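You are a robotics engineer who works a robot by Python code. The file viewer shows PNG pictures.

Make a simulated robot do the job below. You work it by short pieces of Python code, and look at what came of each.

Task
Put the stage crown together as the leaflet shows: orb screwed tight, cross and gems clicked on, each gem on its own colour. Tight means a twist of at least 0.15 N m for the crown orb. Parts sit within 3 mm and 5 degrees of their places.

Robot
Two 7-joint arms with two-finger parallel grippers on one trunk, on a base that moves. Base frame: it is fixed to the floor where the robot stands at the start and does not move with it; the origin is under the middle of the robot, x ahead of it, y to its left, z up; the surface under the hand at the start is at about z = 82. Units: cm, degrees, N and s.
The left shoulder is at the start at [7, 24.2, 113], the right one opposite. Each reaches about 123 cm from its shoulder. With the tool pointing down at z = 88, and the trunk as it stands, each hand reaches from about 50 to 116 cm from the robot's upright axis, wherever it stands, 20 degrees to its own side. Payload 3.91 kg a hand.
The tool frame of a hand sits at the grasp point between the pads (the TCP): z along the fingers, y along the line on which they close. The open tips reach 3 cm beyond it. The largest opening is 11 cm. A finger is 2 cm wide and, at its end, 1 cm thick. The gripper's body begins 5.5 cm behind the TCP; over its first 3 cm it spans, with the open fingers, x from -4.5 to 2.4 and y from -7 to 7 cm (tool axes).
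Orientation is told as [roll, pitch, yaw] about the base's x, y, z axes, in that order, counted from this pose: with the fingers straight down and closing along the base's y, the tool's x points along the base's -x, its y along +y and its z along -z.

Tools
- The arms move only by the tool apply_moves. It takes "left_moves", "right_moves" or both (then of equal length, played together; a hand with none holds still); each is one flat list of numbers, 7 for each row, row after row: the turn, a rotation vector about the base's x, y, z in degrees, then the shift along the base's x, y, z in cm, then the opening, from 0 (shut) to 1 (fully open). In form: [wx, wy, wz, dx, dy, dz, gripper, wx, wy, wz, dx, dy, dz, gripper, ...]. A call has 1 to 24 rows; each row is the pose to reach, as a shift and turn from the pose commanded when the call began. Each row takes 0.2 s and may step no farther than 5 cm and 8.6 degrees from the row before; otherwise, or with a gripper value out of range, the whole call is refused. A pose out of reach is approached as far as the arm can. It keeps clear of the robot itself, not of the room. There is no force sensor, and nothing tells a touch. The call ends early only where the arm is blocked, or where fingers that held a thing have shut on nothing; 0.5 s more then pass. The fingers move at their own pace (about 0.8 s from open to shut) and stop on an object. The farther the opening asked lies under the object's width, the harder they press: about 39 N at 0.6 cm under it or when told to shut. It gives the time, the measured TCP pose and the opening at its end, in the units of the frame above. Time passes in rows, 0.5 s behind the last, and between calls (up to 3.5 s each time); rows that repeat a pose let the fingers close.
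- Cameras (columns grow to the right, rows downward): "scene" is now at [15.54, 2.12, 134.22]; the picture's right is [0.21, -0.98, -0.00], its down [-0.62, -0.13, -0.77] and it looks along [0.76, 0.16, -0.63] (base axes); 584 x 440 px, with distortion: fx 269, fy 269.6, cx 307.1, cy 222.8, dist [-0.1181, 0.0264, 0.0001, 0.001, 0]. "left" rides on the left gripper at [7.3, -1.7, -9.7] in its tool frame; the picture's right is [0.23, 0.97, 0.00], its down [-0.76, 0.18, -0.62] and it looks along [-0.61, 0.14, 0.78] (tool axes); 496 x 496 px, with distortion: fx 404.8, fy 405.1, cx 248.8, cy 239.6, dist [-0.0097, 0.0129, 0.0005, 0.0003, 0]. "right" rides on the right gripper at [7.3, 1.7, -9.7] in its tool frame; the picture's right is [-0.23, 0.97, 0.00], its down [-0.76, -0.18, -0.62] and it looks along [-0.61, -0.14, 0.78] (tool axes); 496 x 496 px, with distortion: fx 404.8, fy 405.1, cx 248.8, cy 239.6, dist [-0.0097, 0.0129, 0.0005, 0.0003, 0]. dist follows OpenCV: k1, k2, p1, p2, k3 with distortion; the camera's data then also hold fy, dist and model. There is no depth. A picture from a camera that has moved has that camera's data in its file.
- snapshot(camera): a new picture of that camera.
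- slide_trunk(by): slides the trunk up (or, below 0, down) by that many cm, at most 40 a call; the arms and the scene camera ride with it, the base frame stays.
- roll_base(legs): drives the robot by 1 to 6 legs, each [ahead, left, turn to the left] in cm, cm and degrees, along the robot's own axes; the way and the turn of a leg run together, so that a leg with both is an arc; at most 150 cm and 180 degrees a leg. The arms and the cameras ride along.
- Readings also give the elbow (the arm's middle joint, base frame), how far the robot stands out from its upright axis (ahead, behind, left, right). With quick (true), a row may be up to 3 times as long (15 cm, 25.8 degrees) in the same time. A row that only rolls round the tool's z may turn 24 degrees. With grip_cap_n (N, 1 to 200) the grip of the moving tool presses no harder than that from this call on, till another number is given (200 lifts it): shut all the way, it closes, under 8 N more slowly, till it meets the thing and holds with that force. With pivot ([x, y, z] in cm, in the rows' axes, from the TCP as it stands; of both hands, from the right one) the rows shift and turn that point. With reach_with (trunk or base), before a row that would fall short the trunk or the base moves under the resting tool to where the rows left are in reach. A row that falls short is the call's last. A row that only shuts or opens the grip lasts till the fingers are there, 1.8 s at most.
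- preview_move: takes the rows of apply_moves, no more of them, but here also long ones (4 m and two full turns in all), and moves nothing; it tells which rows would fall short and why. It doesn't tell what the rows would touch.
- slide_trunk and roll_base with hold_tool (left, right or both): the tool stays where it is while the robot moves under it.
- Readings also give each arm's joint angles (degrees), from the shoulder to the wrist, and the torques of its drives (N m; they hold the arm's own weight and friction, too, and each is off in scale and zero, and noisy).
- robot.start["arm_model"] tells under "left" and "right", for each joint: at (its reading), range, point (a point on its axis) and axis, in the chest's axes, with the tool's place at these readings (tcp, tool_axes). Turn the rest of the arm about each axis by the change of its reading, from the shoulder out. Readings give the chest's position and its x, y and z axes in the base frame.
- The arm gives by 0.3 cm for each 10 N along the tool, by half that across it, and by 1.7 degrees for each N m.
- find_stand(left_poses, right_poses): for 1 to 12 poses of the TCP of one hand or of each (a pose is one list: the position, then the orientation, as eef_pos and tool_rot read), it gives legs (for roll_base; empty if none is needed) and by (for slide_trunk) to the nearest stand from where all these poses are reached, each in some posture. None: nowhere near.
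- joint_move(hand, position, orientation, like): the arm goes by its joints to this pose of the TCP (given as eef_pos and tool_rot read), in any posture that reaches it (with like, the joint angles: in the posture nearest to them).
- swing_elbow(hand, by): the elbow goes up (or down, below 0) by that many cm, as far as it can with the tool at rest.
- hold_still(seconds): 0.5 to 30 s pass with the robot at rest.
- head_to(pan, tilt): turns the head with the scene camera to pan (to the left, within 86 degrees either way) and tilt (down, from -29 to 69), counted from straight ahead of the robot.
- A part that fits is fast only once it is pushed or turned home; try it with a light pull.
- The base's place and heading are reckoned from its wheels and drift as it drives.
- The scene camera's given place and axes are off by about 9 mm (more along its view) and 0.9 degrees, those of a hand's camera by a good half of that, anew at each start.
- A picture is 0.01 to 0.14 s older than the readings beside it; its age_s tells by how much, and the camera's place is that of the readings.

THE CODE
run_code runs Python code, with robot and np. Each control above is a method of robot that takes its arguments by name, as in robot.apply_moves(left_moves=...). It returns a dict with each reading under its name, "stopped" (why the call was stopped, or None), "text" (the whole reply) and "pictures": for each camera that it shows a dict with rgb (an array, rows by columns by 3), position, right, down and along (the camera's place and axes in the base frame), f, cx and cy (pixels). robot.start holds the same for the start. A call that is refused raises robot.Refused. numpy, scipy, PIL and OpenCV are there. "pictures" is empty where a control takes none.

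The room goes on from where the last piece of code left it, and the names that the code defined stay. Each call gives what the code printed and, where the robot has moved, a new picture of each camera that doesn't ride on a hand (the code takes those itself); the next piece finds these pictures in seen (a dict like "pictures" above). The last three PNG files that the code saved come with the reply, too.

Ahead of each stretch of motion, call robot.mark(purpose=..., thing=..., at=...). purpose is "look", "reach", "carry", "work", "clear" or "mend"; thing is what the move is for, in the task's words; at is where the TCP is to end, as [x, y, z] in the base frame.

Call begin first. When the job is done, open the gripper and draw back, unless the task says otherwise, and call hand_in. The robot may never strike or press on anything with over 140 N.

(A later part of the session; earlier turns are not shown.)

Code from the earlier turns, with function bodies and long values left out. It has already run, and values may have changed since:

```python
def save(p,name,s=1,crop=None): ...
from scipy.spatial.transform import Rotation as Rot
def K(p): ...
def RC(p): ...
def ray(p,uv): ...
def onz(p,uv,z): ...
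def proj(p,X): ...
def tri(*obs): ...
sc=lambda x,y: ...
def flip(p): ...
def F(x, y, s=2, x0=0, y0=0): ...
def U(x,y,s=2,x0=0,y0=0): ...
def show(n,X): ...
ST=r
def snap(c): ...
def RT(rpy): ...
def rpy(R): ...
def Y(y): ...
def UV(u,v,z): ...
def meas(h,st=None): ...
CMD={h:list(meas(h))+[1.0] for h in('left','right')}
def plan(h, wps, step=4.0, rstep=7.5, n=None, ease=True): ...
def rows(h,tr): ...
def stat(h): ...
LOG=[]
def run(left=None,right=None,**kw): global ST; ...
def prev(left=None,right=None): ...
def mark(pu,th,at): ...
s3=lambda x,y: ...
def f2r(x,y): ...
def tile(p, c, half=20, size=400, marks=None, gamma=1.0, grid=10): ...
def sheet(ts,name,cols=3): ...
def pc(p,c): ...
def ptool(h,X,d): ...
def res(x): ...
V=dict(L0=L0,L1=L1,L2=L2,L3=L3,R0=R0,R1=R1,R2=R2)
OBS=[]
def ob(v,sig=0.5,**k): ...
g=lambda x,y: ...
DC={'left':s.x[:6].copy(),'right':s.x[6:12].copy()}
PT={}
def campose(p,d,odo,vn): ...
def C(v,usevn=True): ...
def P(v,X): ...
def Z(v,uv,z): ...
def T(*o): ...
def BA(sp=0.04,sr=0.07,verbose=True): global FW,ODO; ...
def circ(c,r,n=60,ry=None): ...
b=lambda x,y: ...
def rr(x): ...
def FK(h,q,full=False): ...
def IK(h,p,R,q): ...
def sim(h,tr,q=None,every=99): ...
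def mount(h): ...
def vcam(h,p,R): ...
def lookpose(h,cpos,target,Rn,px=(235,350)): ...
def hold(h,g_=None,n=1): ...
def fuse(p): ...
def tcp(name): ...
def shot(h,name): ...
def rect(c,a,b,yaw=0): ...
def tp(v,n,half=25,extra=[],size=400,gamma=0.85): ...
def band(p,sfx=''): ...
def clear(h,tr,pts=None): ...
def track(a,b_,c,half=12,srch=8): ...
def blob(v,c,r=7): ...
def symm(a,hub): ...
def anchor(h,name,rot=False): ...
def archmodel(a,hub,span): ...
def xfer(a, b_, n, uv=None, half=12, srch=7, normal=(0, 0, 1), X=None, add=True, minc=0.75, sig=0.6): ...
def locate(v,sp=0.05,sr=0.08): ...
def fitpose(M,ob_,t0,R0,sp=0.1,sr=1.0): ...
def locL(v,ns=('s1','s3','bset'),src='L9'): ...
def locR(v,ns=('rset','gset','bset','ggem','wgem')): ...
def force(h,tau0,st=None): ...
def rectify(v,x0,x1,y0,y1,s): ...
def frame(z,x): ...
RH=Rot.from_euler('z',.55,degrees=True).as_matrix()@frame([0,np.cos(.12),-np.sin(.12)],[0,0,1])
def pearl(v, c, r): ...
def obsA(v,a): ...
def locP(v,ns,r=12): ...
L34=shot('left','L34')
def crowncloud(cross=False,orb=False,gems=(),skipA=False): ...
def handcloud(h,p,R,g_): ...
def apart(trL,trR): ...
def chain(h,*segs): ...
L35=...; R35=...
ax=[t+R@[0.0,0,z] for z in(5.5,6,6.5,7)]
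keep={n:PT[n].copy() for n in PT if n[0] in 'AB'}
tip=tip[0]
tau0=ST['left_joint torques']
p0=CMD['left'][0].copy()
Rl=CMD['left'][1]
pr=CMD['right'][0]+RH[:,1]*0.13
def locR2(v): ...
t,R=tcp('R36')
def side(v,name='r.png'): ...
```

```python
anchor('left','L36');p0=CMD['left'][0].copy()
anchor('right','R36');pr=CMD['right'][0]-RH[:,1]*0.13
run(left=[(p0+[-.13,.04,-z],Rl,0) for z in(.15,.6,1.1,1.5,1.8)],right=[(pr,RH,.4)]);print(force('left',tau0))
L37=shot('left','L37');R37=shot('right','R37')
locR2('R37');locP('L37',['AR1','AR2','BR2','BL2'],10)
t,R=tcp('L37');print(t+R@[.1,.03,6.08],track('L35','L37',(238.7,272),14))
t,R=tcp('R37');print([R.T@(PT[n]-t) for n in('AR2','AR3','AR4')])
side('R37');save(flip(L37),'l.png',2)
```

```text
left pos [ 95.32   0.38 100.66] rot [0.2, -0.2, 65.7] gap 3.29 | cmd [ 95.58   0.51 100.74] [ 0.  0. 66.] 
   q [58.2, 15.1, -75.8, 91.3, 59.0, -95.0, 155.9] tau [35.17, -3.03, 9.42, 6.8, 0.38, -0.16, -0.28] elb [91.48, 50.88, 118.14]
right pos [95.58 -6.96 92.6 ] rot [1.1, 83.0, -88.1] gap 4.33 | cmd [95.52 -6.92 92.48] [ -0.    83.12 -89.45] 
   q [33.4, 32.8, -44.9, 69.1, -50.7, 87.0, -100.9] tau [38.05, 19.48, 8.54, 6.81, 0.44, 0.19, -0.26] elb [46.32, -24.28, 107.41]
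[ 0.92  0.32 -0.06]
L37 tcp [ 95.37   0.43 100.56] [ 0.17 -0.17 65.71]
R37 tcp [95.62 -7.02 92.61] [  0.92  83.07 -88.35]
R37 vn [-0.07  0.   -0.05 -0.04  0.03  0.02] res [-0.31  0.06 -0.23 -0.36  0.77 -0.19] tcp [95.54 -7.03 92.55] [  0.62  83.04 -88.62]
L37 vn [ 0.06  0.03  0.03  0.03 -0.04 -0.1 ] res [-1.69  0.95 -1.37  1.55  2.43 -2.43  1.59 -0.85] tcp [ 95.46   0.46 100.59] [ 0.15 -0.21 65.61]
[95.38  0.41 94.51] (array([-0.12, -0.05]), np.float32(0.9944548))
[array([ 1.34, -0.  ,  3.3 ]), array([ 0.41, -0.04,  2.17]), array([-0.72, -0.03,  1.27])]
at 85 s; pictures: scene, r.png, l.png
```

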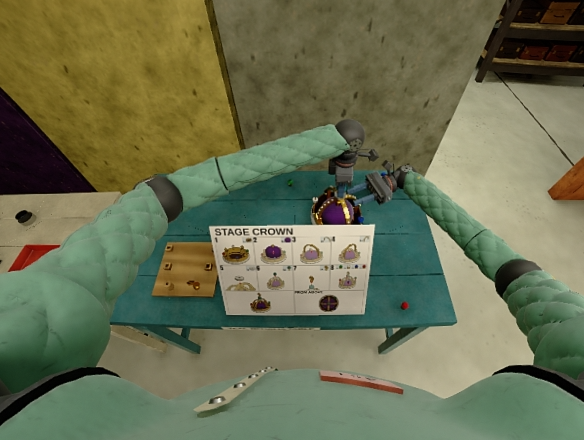

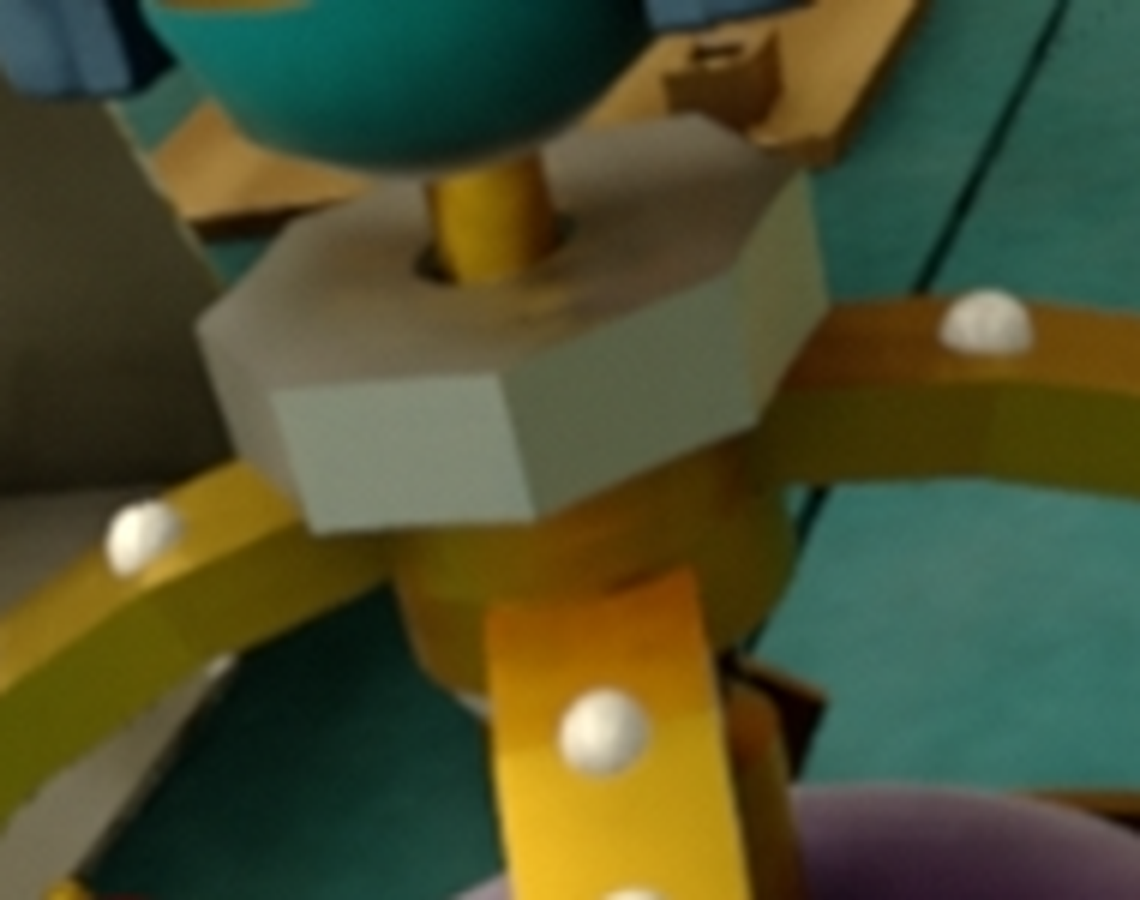

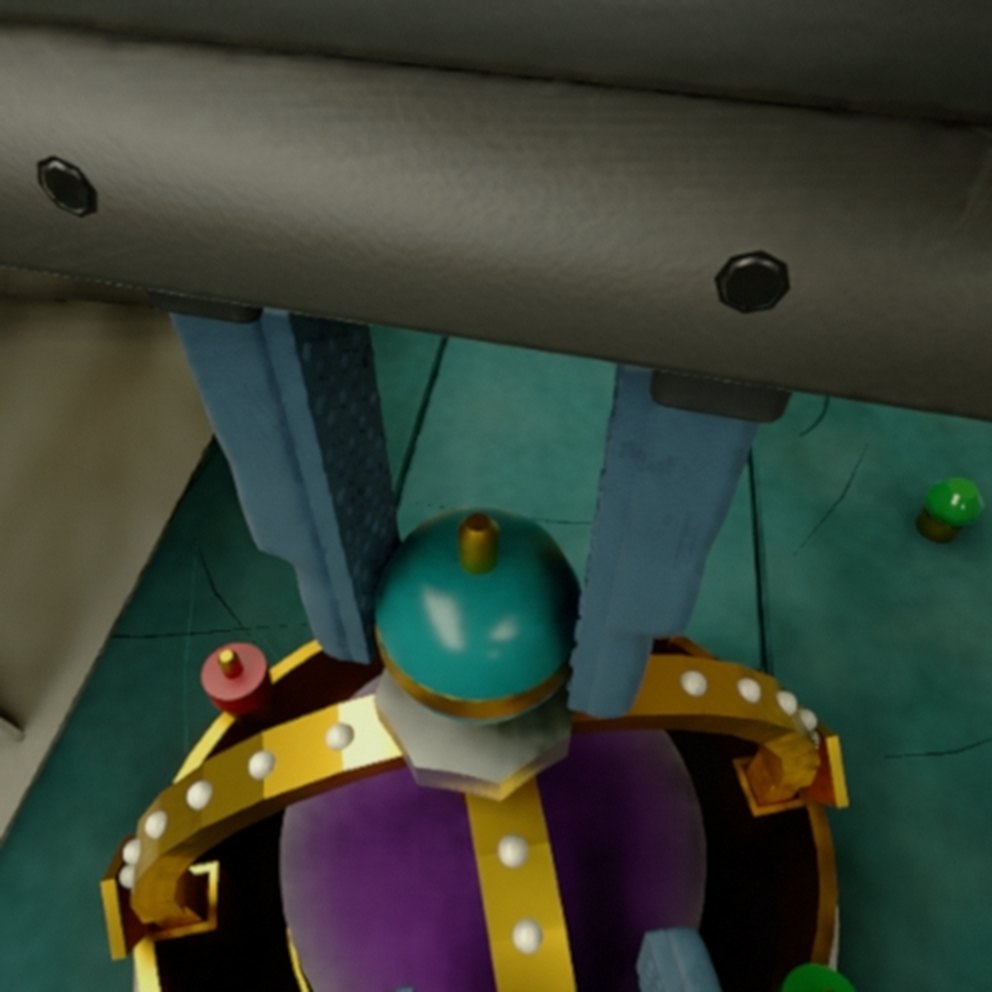

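```python
tauR=ST['right_joint torques']
p=CMD['left'][0]+[.06,.02,-.35];mark('work','crown orb',p)
run(left=[(p+[0,0,.2],Rl,0),(p,Rl,0),(p,Rl,0)],right=hold('right',n=2)+hold('right',0));print(force('left',tau0),force('right',tauR))
L38=shot('left','L38');R38=shot('right','R38')
locR2('R38');side('R38');print(track('L35','L38',(238.7,272),14))
```

```text
left pos [ 95.51   0.55 100.47] rot [0.2, -0.1, 65.8] gap 3.29 | cmd [ 95.64   0.53 100.39] [ 0.  0. 66.] 
   q [58.0, 15.1, -75.7, 90.9, 59.0, -94.7, 155.6] tau [33.9, -2.78, 8.14, 5.84, 0.26, -0.04, -0.31] elb [91.42, 51.03, 117.88]
right pos [95.52 -6.83 92.61] rot [0.7, 83.0, -88.6] gap 1.36 | cmd [95.52 -6.92 92.48] [ -0.    83.12 -89.45] 
   q [33.4, 32.7, -44.9, 69.0, -50.8, 87.0, -100.9] tau [38.18, 20.18, 8.65, 4.77, -0.22, -0.24, -0.12] elb [46.4, -24.43, 107.67]
[0.35 0.94 2.88] [-1.89  2.02  2.79]
L38 tcp [ 95.55   0.48 100.38] [ 0.17 -0.05 65.8 ]
R38 tcp [95.52 -6.9  92.6 ] [  0.1   83.03 -89.22]
R38 vn [-0.   -0.02 -0.01 -0.04 -0.03  0.06] res [ 0.33  0.19  0.34 -1.07 -0.42  0.33] tcp [95.51 -6.93 92.59] [  0.35  82.99 -88.91]
(array([-0.46,  0.23]), np.float32(0.9851793))
at 86 s; pictures: scene, r.png
```

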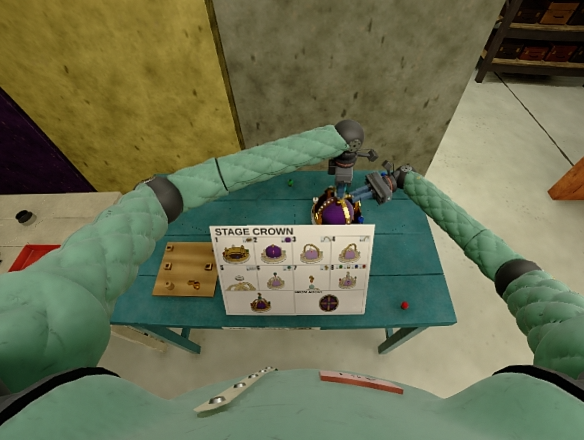

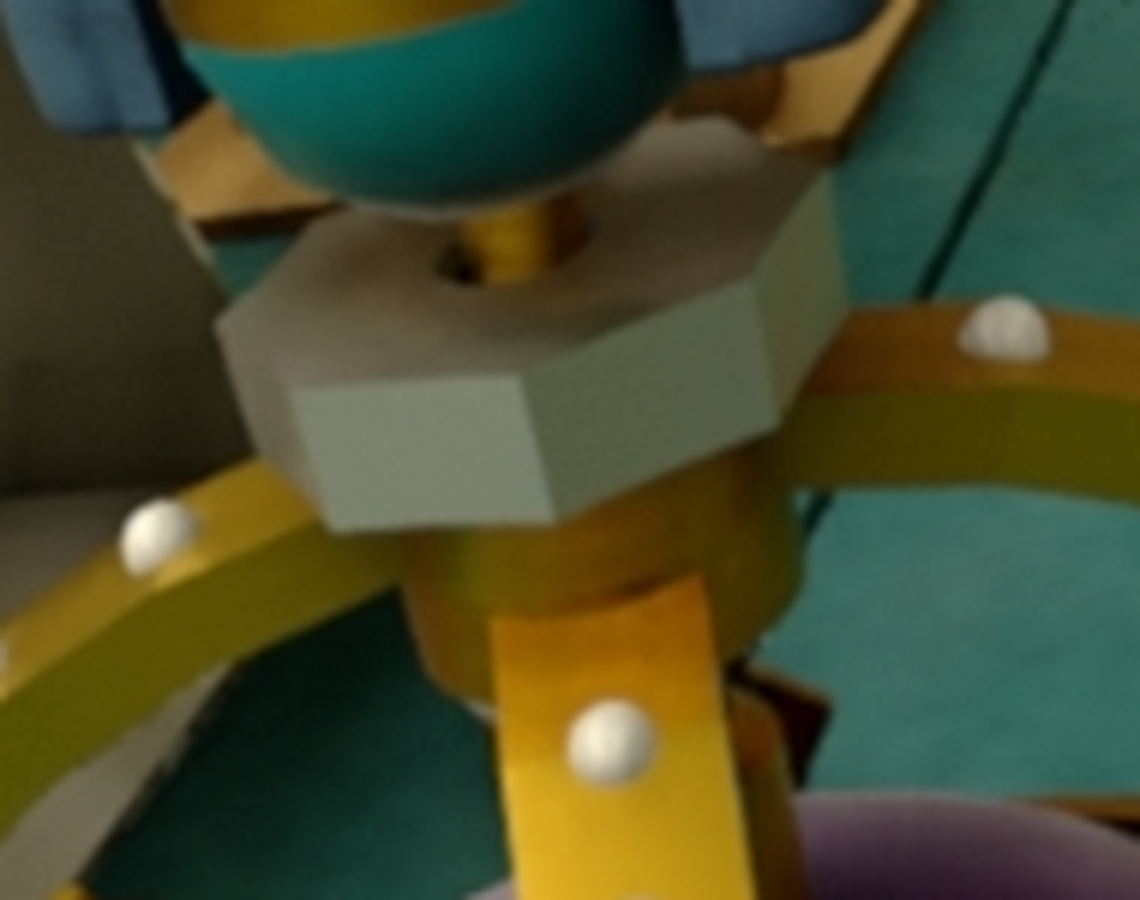

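```python
def twist(deg,dz,per=15,g_=0,dxy=(0,0),**kw):
    p0,R0_=CMD['left'][0].copy(),CMD['left'][1];N=int(np.ceil(abs(deg)/per+.9));w=np.ones(N)
    if N>2:w[0]=w[-1]=.55
    a=np.cumsum(w)/w.sum()
    return run(left=[(p0+np.array([dxy[0],dxy[1],dz])*x,Rot.from_euler('z',deg*x,degrees=True).as_matrix()@R0_,g_) for x in a],**kw)
mark('work','crown orb',CMD['left'][0]-[0,0,.6])
try: twist(-160,-0.28,grip_cap_n=12)
except robot.Refused as e:
    print(e);twist(-160,-0.28,per=8.3,grip_cap_n=12)
print(force('left',tau0))
L39=shot('left','L39');R39=shot('right','R39')
locR2('R39');side('R39');print(track('L35','L39',(238.7,272),14));save(flip(L39),'l.png',2)
```

```text
left pos [ 95.42   0.35 100.39] rot [0.0, -0.4, -94.1] gap 3.34 | cmd [ 95.64   0.53 100.11] [  0.   0. -94.] 
   q [72.4, 16.3, -94.6, 91.0, 72.2, -80.5, 2.1] tau [33.66, 3.95, 7.64, 1.95, 0.09, -0.68, -0.02] elb [96.15, 50.48, 128.99]
[-4.13 -2.63  5.18]
L39 tcp [ 95.41   0.39 100.29] [ -0.03  -0.36 -94.1 ]
R39 tcp [95.5  -6.85 92.64] [ -1.49  82.96 -90.77]
R39 vn [ 0.01 -0.05 -0.02 -0.07 -0.03  0.06] res [ 0.51  0.06  0.44 -1.11 -0.71  0.21] tcp [95.5  -6.92 92.6 ] [ -1.22  82.89 -90.44]
(array([ 0.83, -9.35]), np.float32(0.48517373))
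at 89 s; pictures: scene, r.png, l.png
```

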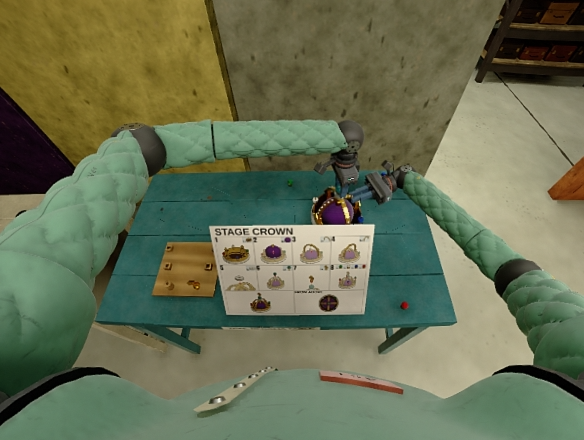

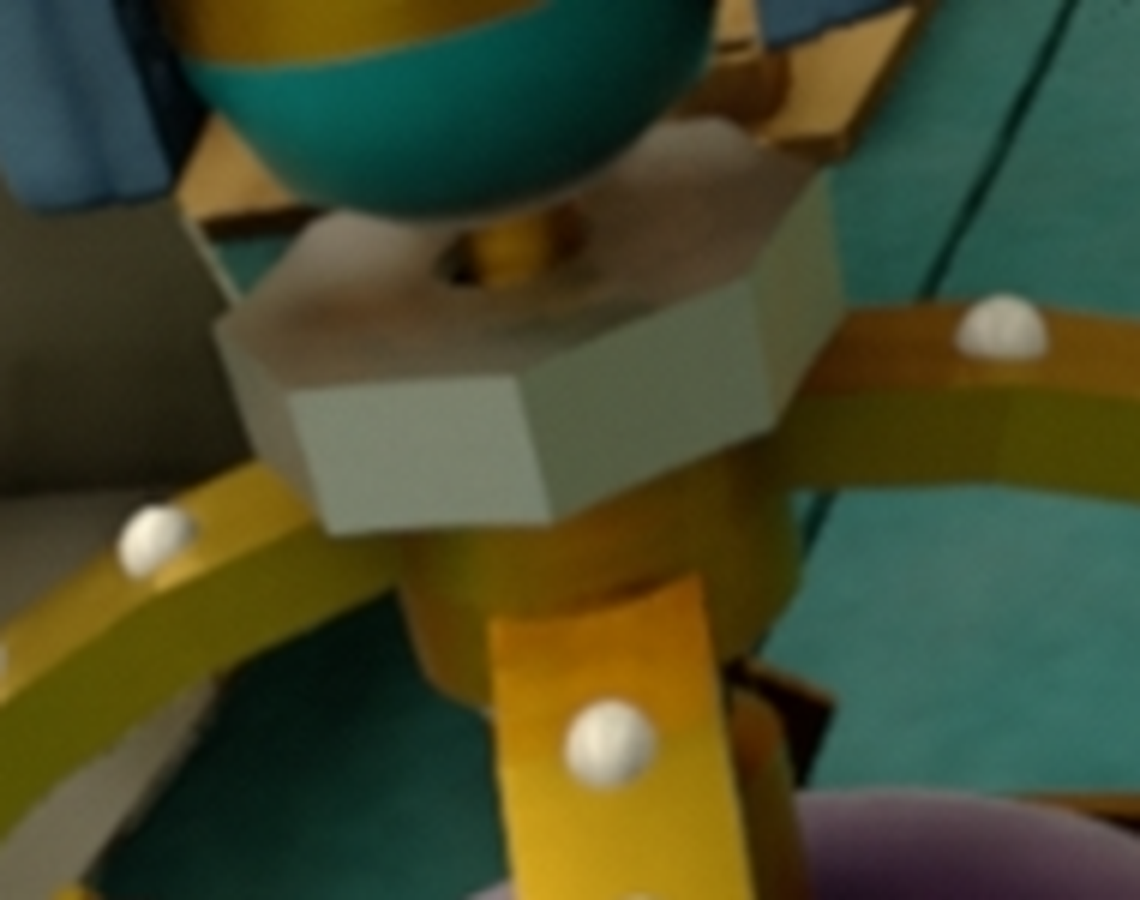

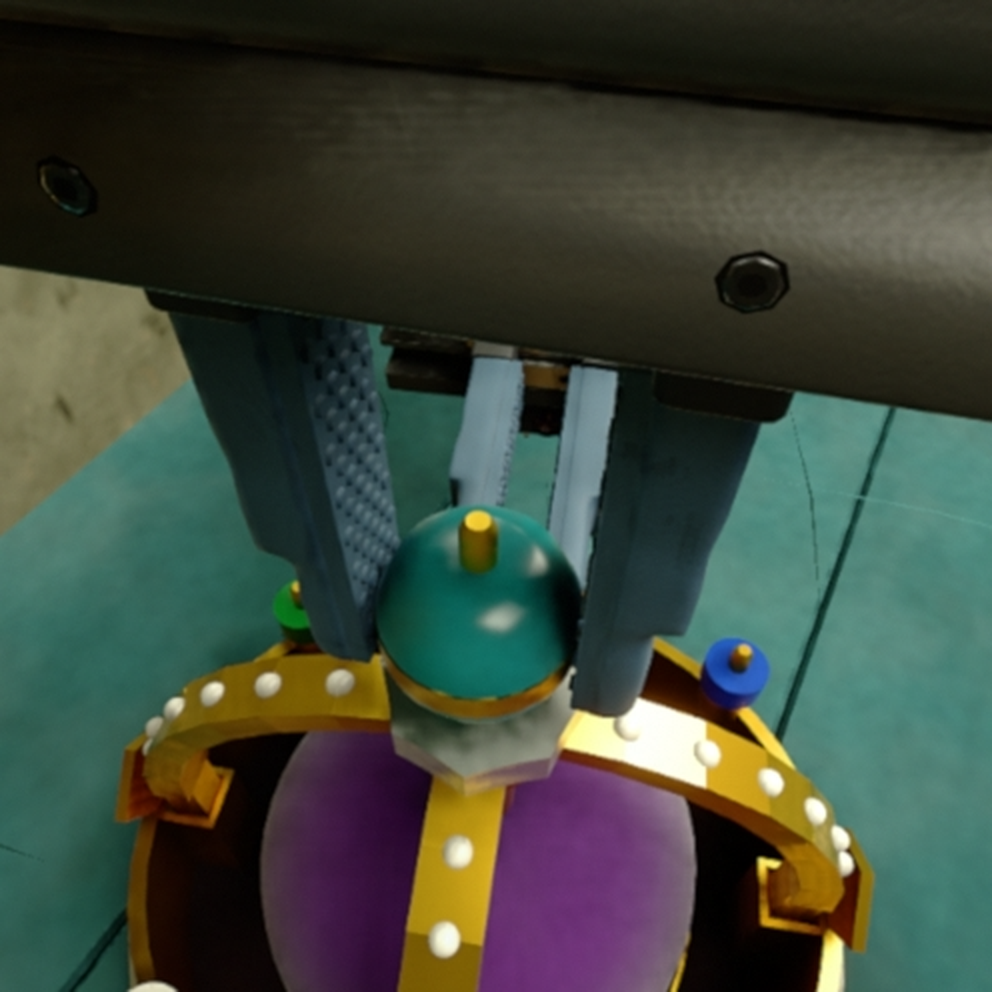

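```python
print([l for l in ST['text'].split('\n') if 'allow' in l])
def gapm(v):
    # row of the orb band's lower edge, less the row of the rosette's front corner (raw px)
    img=V[v]['rgb'].astype(float);col=img[:60,205:225].mean(1);s=col[:,0]-col[:,1];i=np.argmax(s<-5);y=i-1+(s[i-1]+5)/(s[i-1]-s[i])
    d,c=track('R38',v,(495-236.5,495-70),18,10);return y,-d[1],(y+d[1])
def ang(): return ST['left_joint angles'][6]
twist(-(ang()+160),-0.07);print(force('left',tau0))
L40=shot('left','L40');R40=shot('right','R40');side('R40');print([gapm(v) for v in('R38','R39','R40')]);print([l for l in ST['text'].split('\n') if 'allow' in l])
```

```text
["left joints allow a turn about the tool's z of: [170.0, -200.0]"]
left pos [ 95.41   0.5  100.38] rot [0.2, -0.2, 104.0] gap 3.34 | cmd [ 95.64   0.53 100.04] [  0.    0.  103.9] 
   q [80.6, 14.8, -105.5, 90.9, 79.9, -72.5, -157.7] tau [34.2, 0.55, 7.57, 0.52, 0.21, -0.14, -0.27] elb [97.8, 48.34, 135.5]
[-5.14  0.7   6.3 ]
L40 tcp [ 95.44   0.51 100.32] [  0.1   -0.19 104.02]
R40 tcp [95.53 -6.92 92.68] [ -1.18  83.09 -90.61]
[(np.float64(4.970149253731344), np.float64(-0.004802191164344549), np.float64(4.974951444895688)), (np.float64(7.0075), np.float64(0.23768913745880127), np.float64(6.769810862541199)), (np.float64(9.078014184397164), np.float64(0.4525271952152252), np.float64(8.625486989181939))]
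["left joints allow a turn about the tool's z of: [10.0, -360.0]"]
at 91 s; pictures: scene, r.png
```

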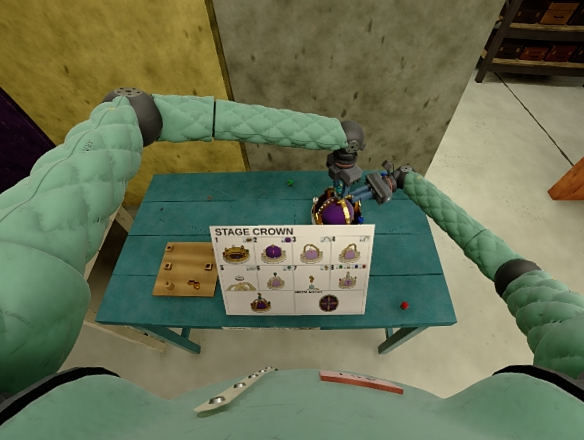

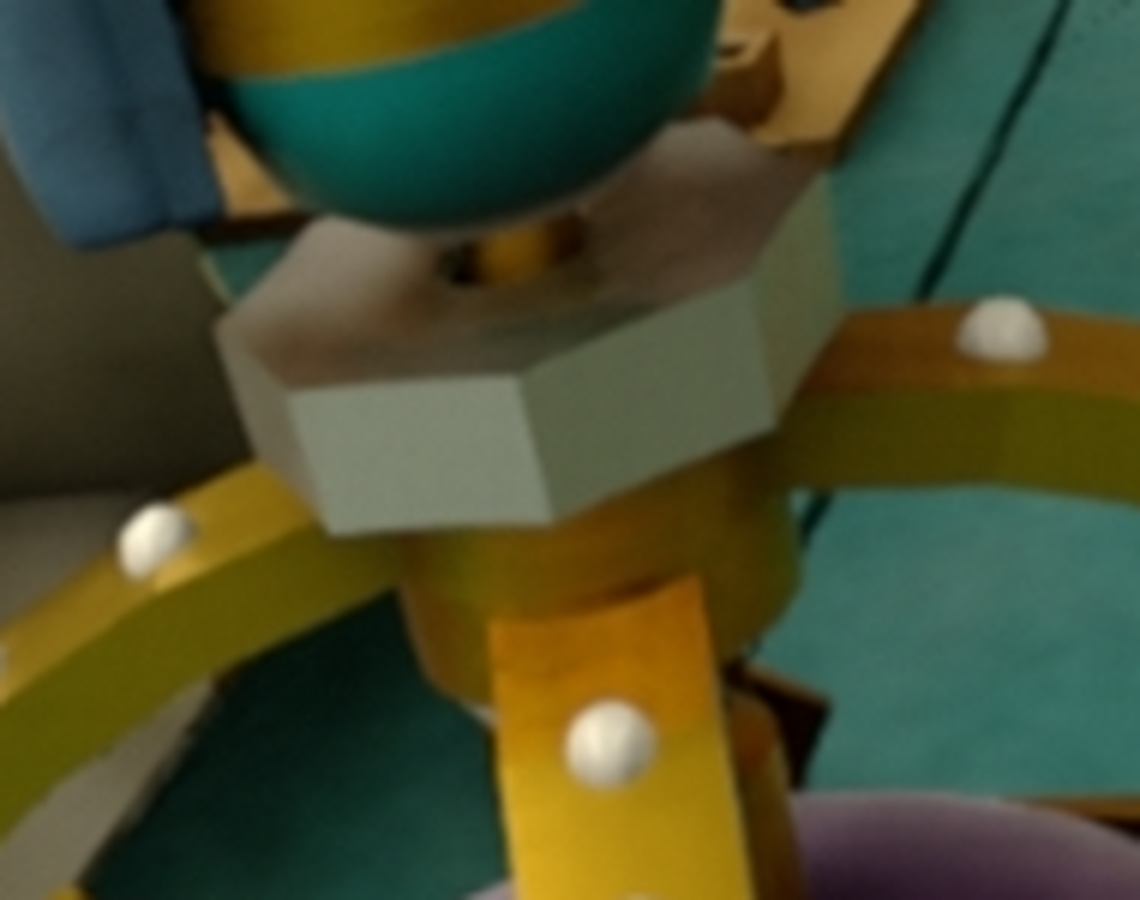

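```python
def rewind(deg,d=(0,0,0)):
    p=CMD['left'][0]+np.array(d);R0_=CMD['left'][1]
    N=int(np.ceil(deg/23+.9));w=np.ones(N);w[0]=w[-1]=.55;a=np.cumsum(w)/w.sum()
    return run(left=[(CMD['left'][0],R0_,.46)]+[(CMD['left'][0]+np.array(d)*min(1,x*4),Rot.from_euler('z',deg*x,degrees=True).as_matrix()@R0_,.46) for x in a])
def orbin(v,z=None):
    # centre of the teal ball's upper outline in the tool frame
    img=flip(V[v]);return img
mark('work','crown orb',CMD['left'][0])
rewind(320,(-.08,0,.15))
L41=shot('left','L41');R41=shot('right','R41');side('R41');print(gapm('R41'))
tile(L41,(239,305),70,700,[ptool('left',[0,0,-.29],DC['left'])[0],ptool('left',circ([0,0,2.1],1.68),DC['left'])]).save('l.png')
```

```text
left pos [ 95.25   0.44 100.25] rot [0.3, -0.2, 64.0] gap 5.05 | cmd [ 95.56   0.53 100.19] [ 0.   0.  63.9] 
   q [58.5, 15.2, -76.7, 91.1, 59.3, -94.1, 154.4] tau [35.22, -1.92, 9.32, 6.8, 0.21, -0.04, -0.24] elb [91.58, 50.77, 118.33]
L41 tcp [ 95.3    0.47 100.17] [ 0.24 -0.19 64.  ]
R41 tcp [95.53 -6.92 92.68] [ -0.46  83.06 -89.91]
(np.float64(9.059907834101383), np.float64(0.23639243841171265), np.float64(8.82351539568967))
at 95 s; pictures: scene, r.png, l.png
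```

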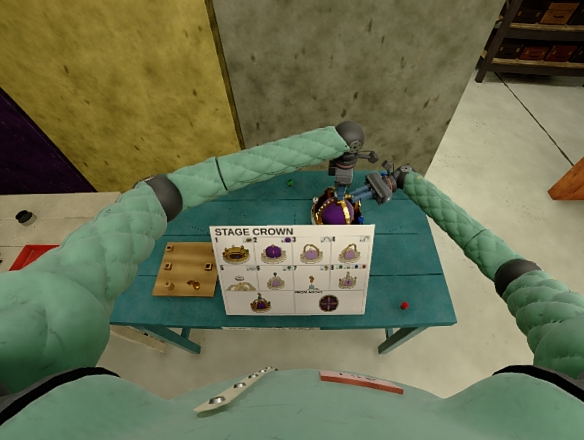

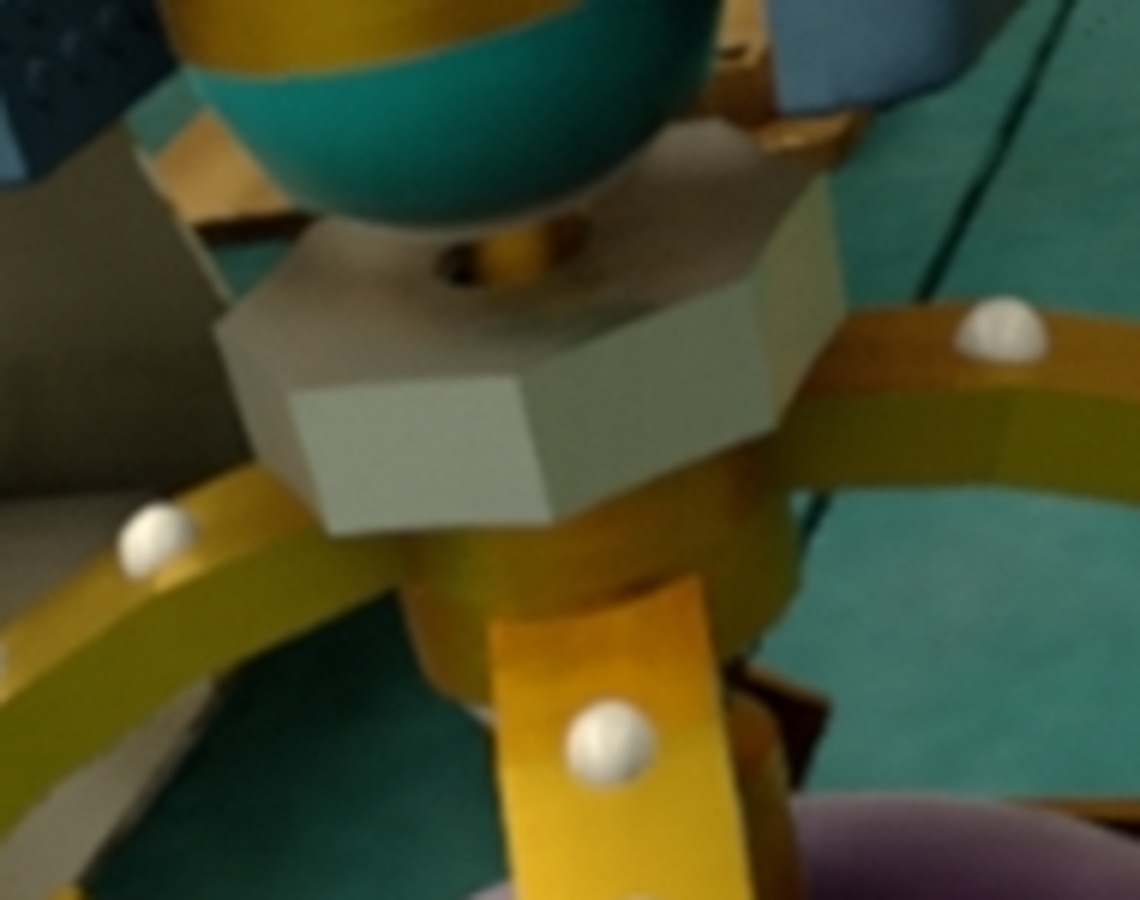

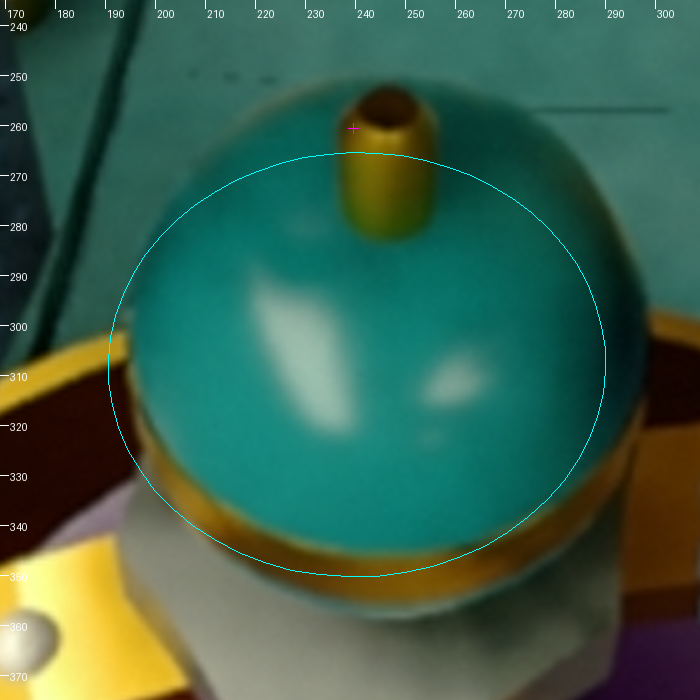

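```python
p=CMD['left'][0]+[.15,0,0];R_=CMD['left'][1]
run(left=[(p,R_,.46),(p,R_,0)],grip_cap_n=12)
twist(-325,-0.15,per=20,dxy=(-.08,0));print(force('left',tau0))
L42=shot('left','L42');R42=shot('right','R42');side('R42');g42=gapm('R42');print(g42)
if 2.8<g42[2]-8.8<4.8:
    rewind(327,(.08,0,.04))
    run(left=hold('left',0),grip_cap_n=12)
    twist(-327,-0.15,per=20,dxy=(-.08,0));print(force('left',tau0))
    L43=shot('left','L43');R43=shot('right','R43');side('R43','r2.png');g43=gapm('R43');print(g43)
```

```text
left pos [ 95.43   0.49 100.28] rot [0.1, -0.6, 64.1] gap 3.38 | cmd [ 95.71   0.53 100.19] [ 0.   0.  63.9] 
   q [58.6, 15.1, -76.8, 91.0, 59.1, -94.2, 154.4] tau [34.42, -2.26, 8.99, 8.18, 0.71, -0.38, -0.21] elb [91.39, 51.04, 118.29]
left pos [ 95.33   0.51 100.05] rot [0.1, -0.3, 98.6] gap 3.34 | cmd [ 95.63   0.53 100.04] [ 0.   0.  98.9] 
   q [80.8, 14.6, -106.0, 90.7, 80.1, -72.0, -163.0] tau [37.23, 0.67, 9.87, 1.0, 0.2, -0.14, -0.15] elb [97.54, 48.37, 135.48]
[-5.09  0.57  1.57]
L42 tcp [ 95.38   0.47 100.  ] [ 0.1  -0.29 98.6 ]
R42 tcp [95.53 -6.92 92.67] [ -0.92  83.13 -90.31]
(np.float64(12.915094339622641), np.float64(0.6394605338573456), np.float64(12.275633805765295))
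left pos [ 95.31   0.55 100.05] rot [0.4, -0.2, 66.0] gap 5.08 | cmd [ 95.71   0.53 100.08] [ 0.   0.  65.9] 
   q [58.8, 15.2, -77.2, 90.7, 59.8, -93.6, 156.5] tau [36.15, -1.06, 9.25, 6.65, 0.25, -0.05, -0.33] elb [91.49, 51.04, 118.53]
left pos [ 95.46   0.56 100.11] rot [0.2, -0.4, 65.8] gap 3.36 | cmd [ 95.71   0.53 100.08] [ 0.   0.  65.9] 
   q [59.0, 15.2, -77.3, 90.7, 59.7, -93.7, 156.2] tau [34.83, -1.59, 9.09, 5.77, 0.13, -0.15, -0.24] elb [91.61, 50.88, 118.79]
left pos [95.39  0.53 99.99] rot [0.1, -0.2, 98.6] gap 3.36 | cmd [95.63  0.53 99.93] [ 0.   0.  98.9] 
   q [81.0, 14.6, -106.2, 90.8, 80.2, -71.9, -163.0] tau [37.07, -3.04, 10.42, 1.44, 0.21, 0.39, -0.15] elb [97.48, 48.41, 135.58]
[-4.17  3.55  2.29]
L43 tcp [95.49  0.52 99.9 ] [ 0.03 -0.16 98.59]
R43 tcp [95.5  -6.93 92.67] [ -1.09  83.22 -90.39]
(np.float64(16.74174174174174), np.float64(0.6937786340713501), np.float64(16.04796310767039))
at 111 s; pictures: scene, r.png, r2.png
```

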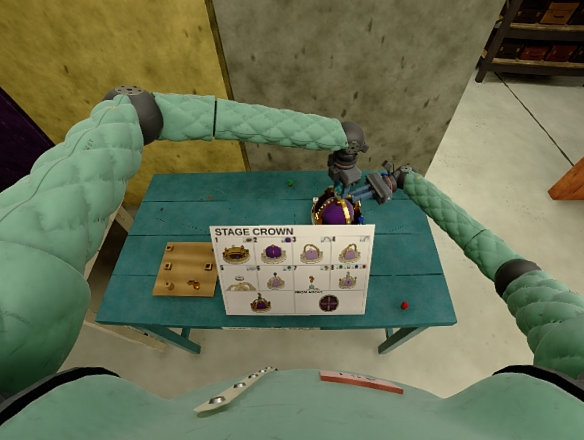

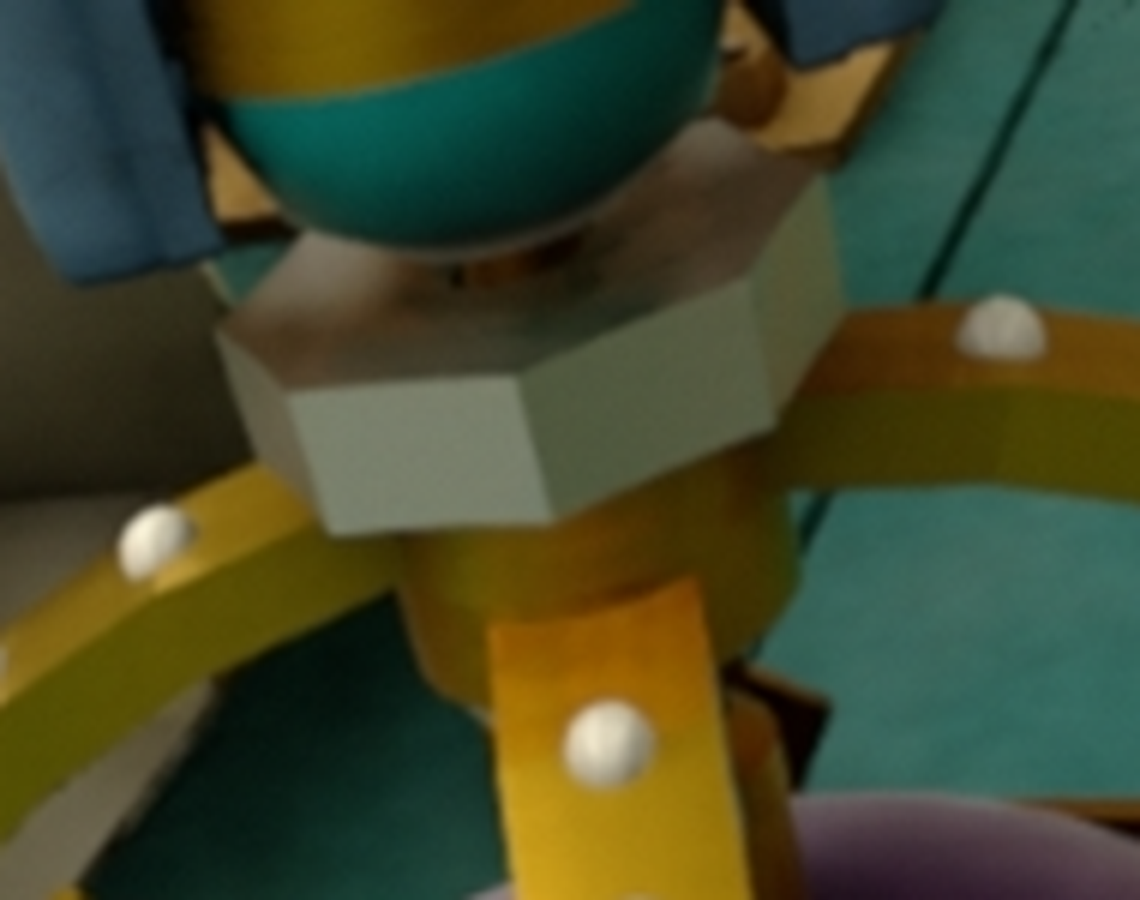

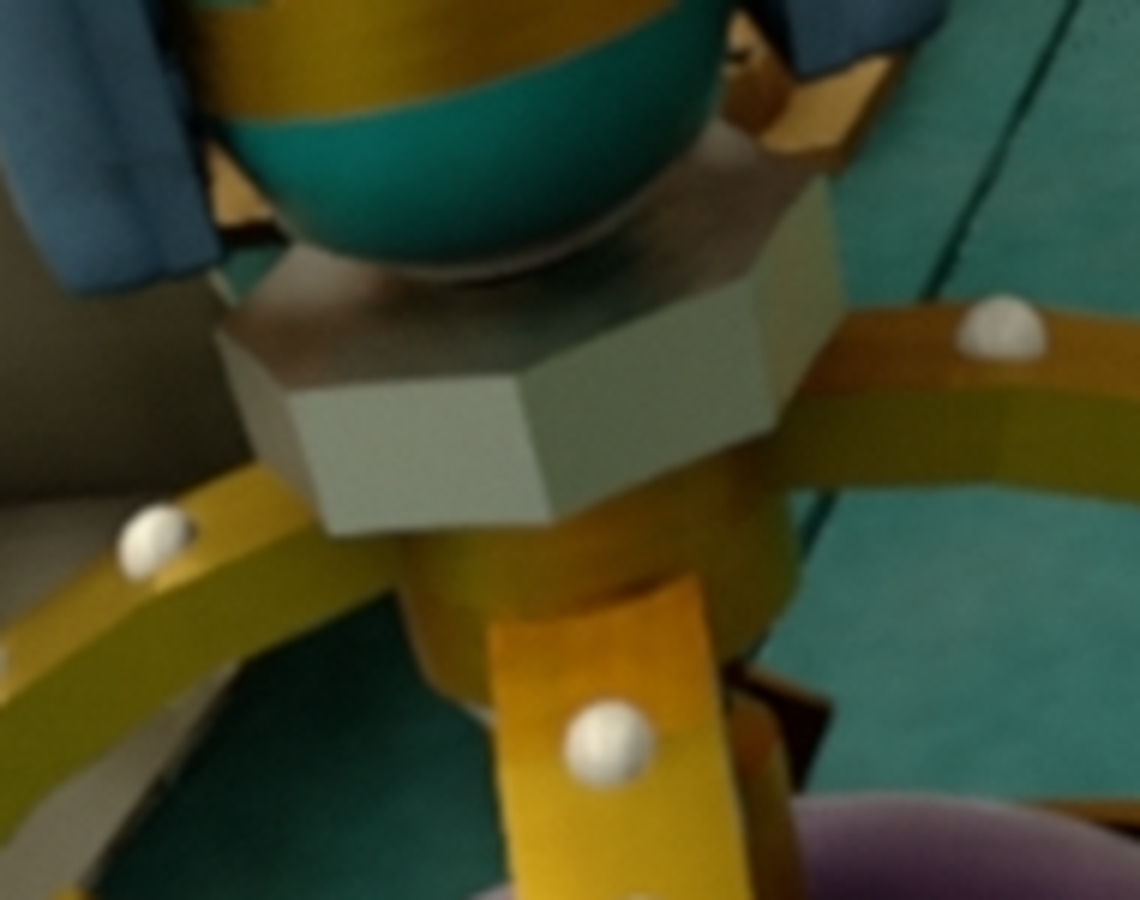

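```python
rewind(327,(.08,0,.04))
run(left=hold('left',0),grip_cap_n=12)
twist(-327,-0.15,per=20,dxy=(-.08,0));print(force('left',tau0));stat('right')
L44=shot('left','L44');R44=shot('right','R44');side('R44');g44=gapm('R44');print(g44)
```

```text
left pos [95.39  0.5  99.84] rot [0.4, -0.1, 65.9] gap 5.12 | cmd [95.71  0.53 99.97] [ 0.   0.  65.9] 
   q [59.0, 15.3, -77.6, 90.6, 59.9, -93.2, 156.4] tau [35.79, -1.86, 9.15, 6.37, 0.18, -0.11, -0.29] elb [91.74, 51.13, 118.65]
left pos [95.46  0.48 99.9 ] rot [0.1, -0.4, 65.9] gap 3.37 | cmd [95.71  0.53 99.97] [ 0.   0.  65.9] 
   q [59.1, 15.3, -77.7, 90.7, 59.7, -93.4, 156.5] tau [34.08, -1.58, 8.11, 6.73, 0.57, -0.34, -0.24] elb [91.82, 50.97, 118.69]
left pos [95.48  0.46 99.69] rot [0.2, -0.2, 98.8] gap 3.37 | cmd [95.63  0.53 99.82] [ 0.   0.  98.9] 
   q [80.9, 14.5, -106.4, 90.5, 80.3, -71.7, -163.0] tau [38.12, -1.61, 10.47, 0.51, 0.08, 0.48, -0.02] elb [97.71, 48.21, 136.12]
[-5.55  3.66  2.18]
right pos [95.57 -6.83 92.59] rot [-1.0, 83.2, -90.5] gap 1.35 | cmd [95.52 -6.92 92.48] [ -0.    83.12 -89.45] 
   q [33.4, 32.7, -44.9, 69.0, -50.6, 87.0, -100.8] tau [34.38, 20.29, 9.09, 4.31, -0.32, 0.03, -0.27] elb [46.34, -24.25, 107.42]
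L44 tcp [95.54  0.49 99.65] [ 0.18 -0.25 98.78]
R44 tcp [95.53 -6.94 92.67] [ -1.92  83.24 -91.41]
(np.float64(-0.6761006289308173), np.float64(0.5864323675632477), np.float64(-1.262532996494065))
at 121 s; pictures: scene, r.png
```

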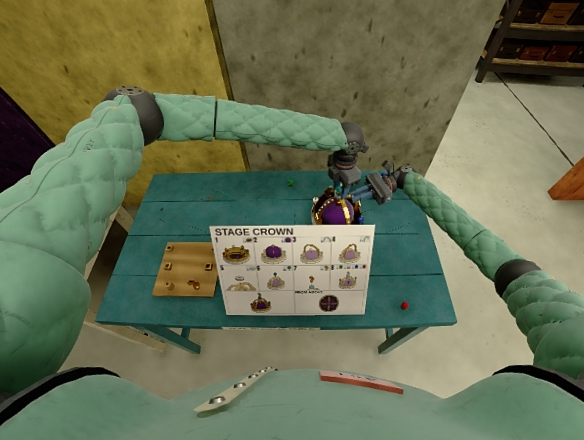

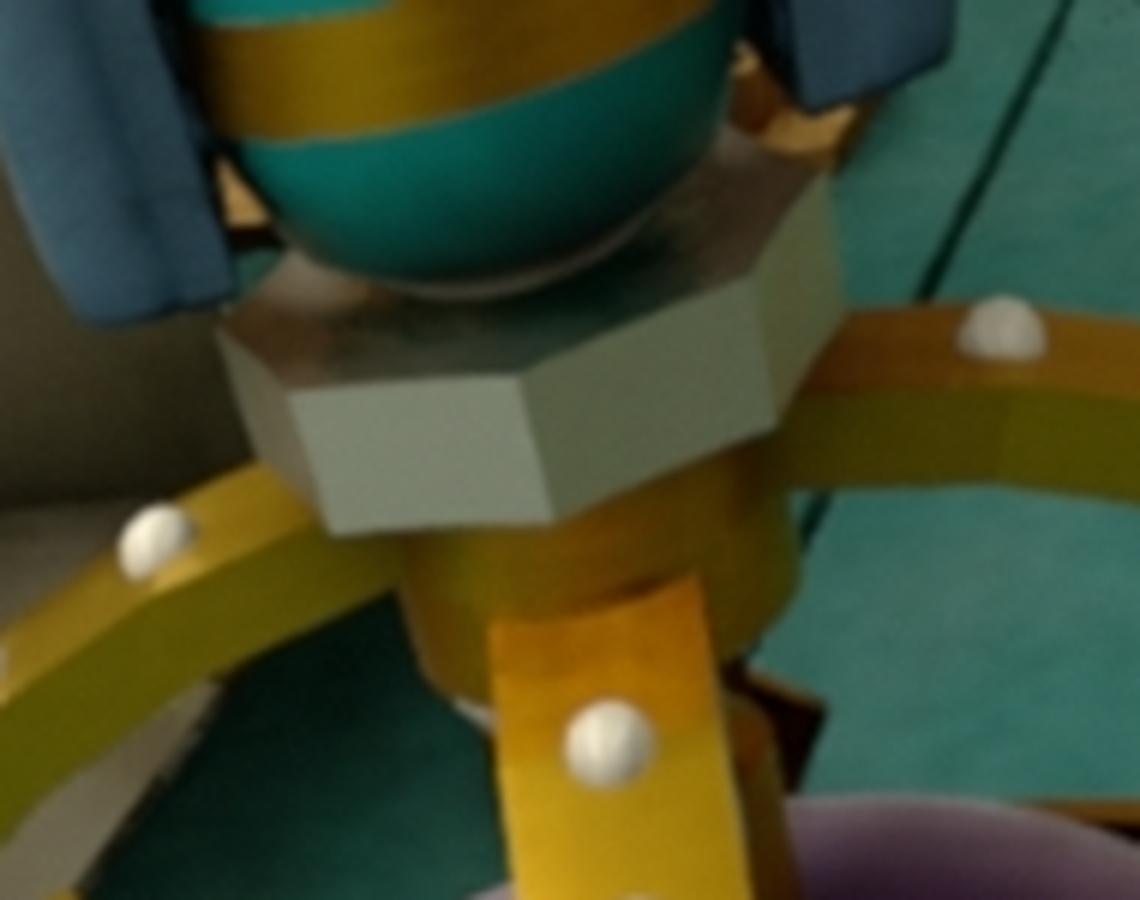

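```python
def gapm(v):
    img=V[v]['rgb'].astype(float);col=img[:45,205:225].mean(1);s=col[:,0]-col[:,1];j=s.argmax();i=j+np.argmax(s[j:]<-5);y=i-1+(s[i-1]+5)/(s[i-1]-s[i])
    d,c=track('R38',v,(495-236.5,495-70),18,10);return np.array([y,-d[1],y+d[1]])
print([gapm('R%d'%i) for i in range(38,45)])
for st,c in LOG[-14:]:print(st['left_finger_gap'],st['left_joint angles'][6],st['left_joint torques'][6],round((st['left_tool_rot'][2]-rpy(c['left'][1])[2]+180)%360-180,2),st['right_joint torques'][4:])
```

```text
[array([ 4.97, -0.  ,  4.97]), array([7.01, 0.24, 6.77]), array([9.08, 0.45, 8.63]), array([9.06, 0.24, 8.82]), array([12.92,  0.64, 12.28]), array([16.74,  0.69, 16.05]), array([20.41,  0.59, 19.82])]
3.29 156.2 -0.26 -0.3 [0.4, 0.18, -0.03]
3.29 155.9 -0.28 -0.3 [0.44, 0.19, -0.26]
3.29 155.6 -0.31 -0.2 [-0.22, -0.24, -0.12]
3.34 2.1 -0.02 -0.1 [-0.05, -0.31, -0.38]
3.34 -157.7 -0.27 0.1 [-0.23, -0.21, -0.28]
5.05 154.4 -0.24 0.1 [-0.49, -0.08, -0.1]
3.38 154.4 -0.21 0.2 [-0.32, -0.67, -0.08]
3.34 -163.0 -0.15 -0.3 [-0.41, -0.19, -0.28]
5.08 156.5 -0.33 0.1 [-0.35, -0.24, -0.11]
3.36 156.2 -0.24 -0.1 [-0.53, -0.11, -0.24]
3.36 -163.0 -0.15 -0.3 [-0.48, -0.28, -0.23]
5.12 156.4 -0.29 -0.0 [-0.72, -0.26, -0.25]
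3.37 156.5 -0.24 -0.0 [-0.43, -0.4, -0.24]
3.37 -163.0 -0.02 -0.1 [-0.32, 0.03, -0.27]
at 121 s; pictures: none, as the robot has not moved
```

```python
rewind(327,(.08,0,.07))
run(left=hold('left',0),grip_cap_n=12)
twist(-160,-0.08,per=20,dxy=(-.04,0));stat('right')
L45=shot('left','L45');R45=shot('right','R45');side('R45');g45=gapm('R45');print(g45)
if g45[2]-19.82>1.55:
    twist(-167,-0.07,per=20,dxy=(-.04,0));stat('right')
    L46=shot('left','L46');R46=shot('right','R46');side('R46','r2.png');g46=gapm('R46');print(g46)
```

```text
left pos [95.37  0.39 99.7 ] rot [0.2, -0.3, 66.4] gap 5.06 | cmd [95.71  0.53 99.89] [ 0.   0.  65.9] 
   q [59.5, 15.2, -78.2, 90.6, 60.3, -92.9, 157.1] tau [35.43, -3.02, 9.52, 6.72, 0.23, -0.15, -0.34] elb [91.99, 50.73, 118.74]
left pos [95.33  0.33 99.86] rot [0.2, -0.4, 65.8] gap 3.4 | cmd [95.71  0.53 99.89] [ 0.   0.  65.9] 
   q [59.6, 15.2, -78.3, 90.5, 60.3, -93.0, 156.6] tau [35.84, -1.56, 9.67, 6.89, 0.18, -0.17, -0.18] elb [91.7, 50.78, 119.09]
left pos [95.47  0.49 99.75] rot [0.0, -0.2, -94.1] gap 3.4 | cmd [95.67  0.53 99.81] [  0.    0.  -94.1] 
   q [73.0, 16.2, -96.1, 90.8, 72.8, -79.3, 2.3] tau [37.7, -1.23, 10.75, 3.36, 0.18, -0.25, -0.24] elb [96.33, 50.36, 129.25]
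right pos [95.55 -6.82 92.59] rot [0.3, 83.1, -89.1] gap 1.35 | cmd [95.52 -6.92 92.48] [ -0.    83.12 -89.45] 
   q [33.3, 32.7, -44.9, 69.0, -50.7, 86.9, -100.9] tau [36.33, 20.54, 9.01, 4.63, -0.46, -0.03, -0.07] elb [46.01, -24.4, 107.44]
L45 tcp [95.49  0.54 99.71] [ -0.07  -0.15 -94.14]
R45 tcp [95.54 -6.91 92.64] [ -0.47  83.16 -89.9 ]
[22.17  0.65 21.52]
left pos [95.42  0.45 99.59] rot [-0.2, -0.3, 99.4] gap 3.4 | cmd [95.63  0.53 99.74] [ 0.   0.  98.9] 
   q [81.3, 14.3, -107.0, 90.6, 80.3, -71.2, -162.0] tau [38.55, -1.4, 10.64, 2.14, 0.4, -0.05, -0.17] elb [97.41, 48.27, 136.19]
right pos [95.52 -6.85 92.57] rot [2.3, 83.4, -87.1] gap 1.35 | cmd [95.52 -6.92 92.48] [ -0.    83.12 -89.45] 
   q [33.2, 32.7, -44.8, 69.0, -50.6, 87.0, -101.2] tau [36.09, 20.47, 9.21, 4.76, -0.52, -0.5, 0.02] elb [45.92, -24.21, 107.67]
L46 tcp [95.39  0.48 99.61] [-0.2  -0.33 99.41]
R46 tcp [95.52 -6.92 92.59] [  1.64  83.4  -87.85]
[21.86  0.4  21.46]
at 132 s; pictures: scene, r.png, r2.png
```

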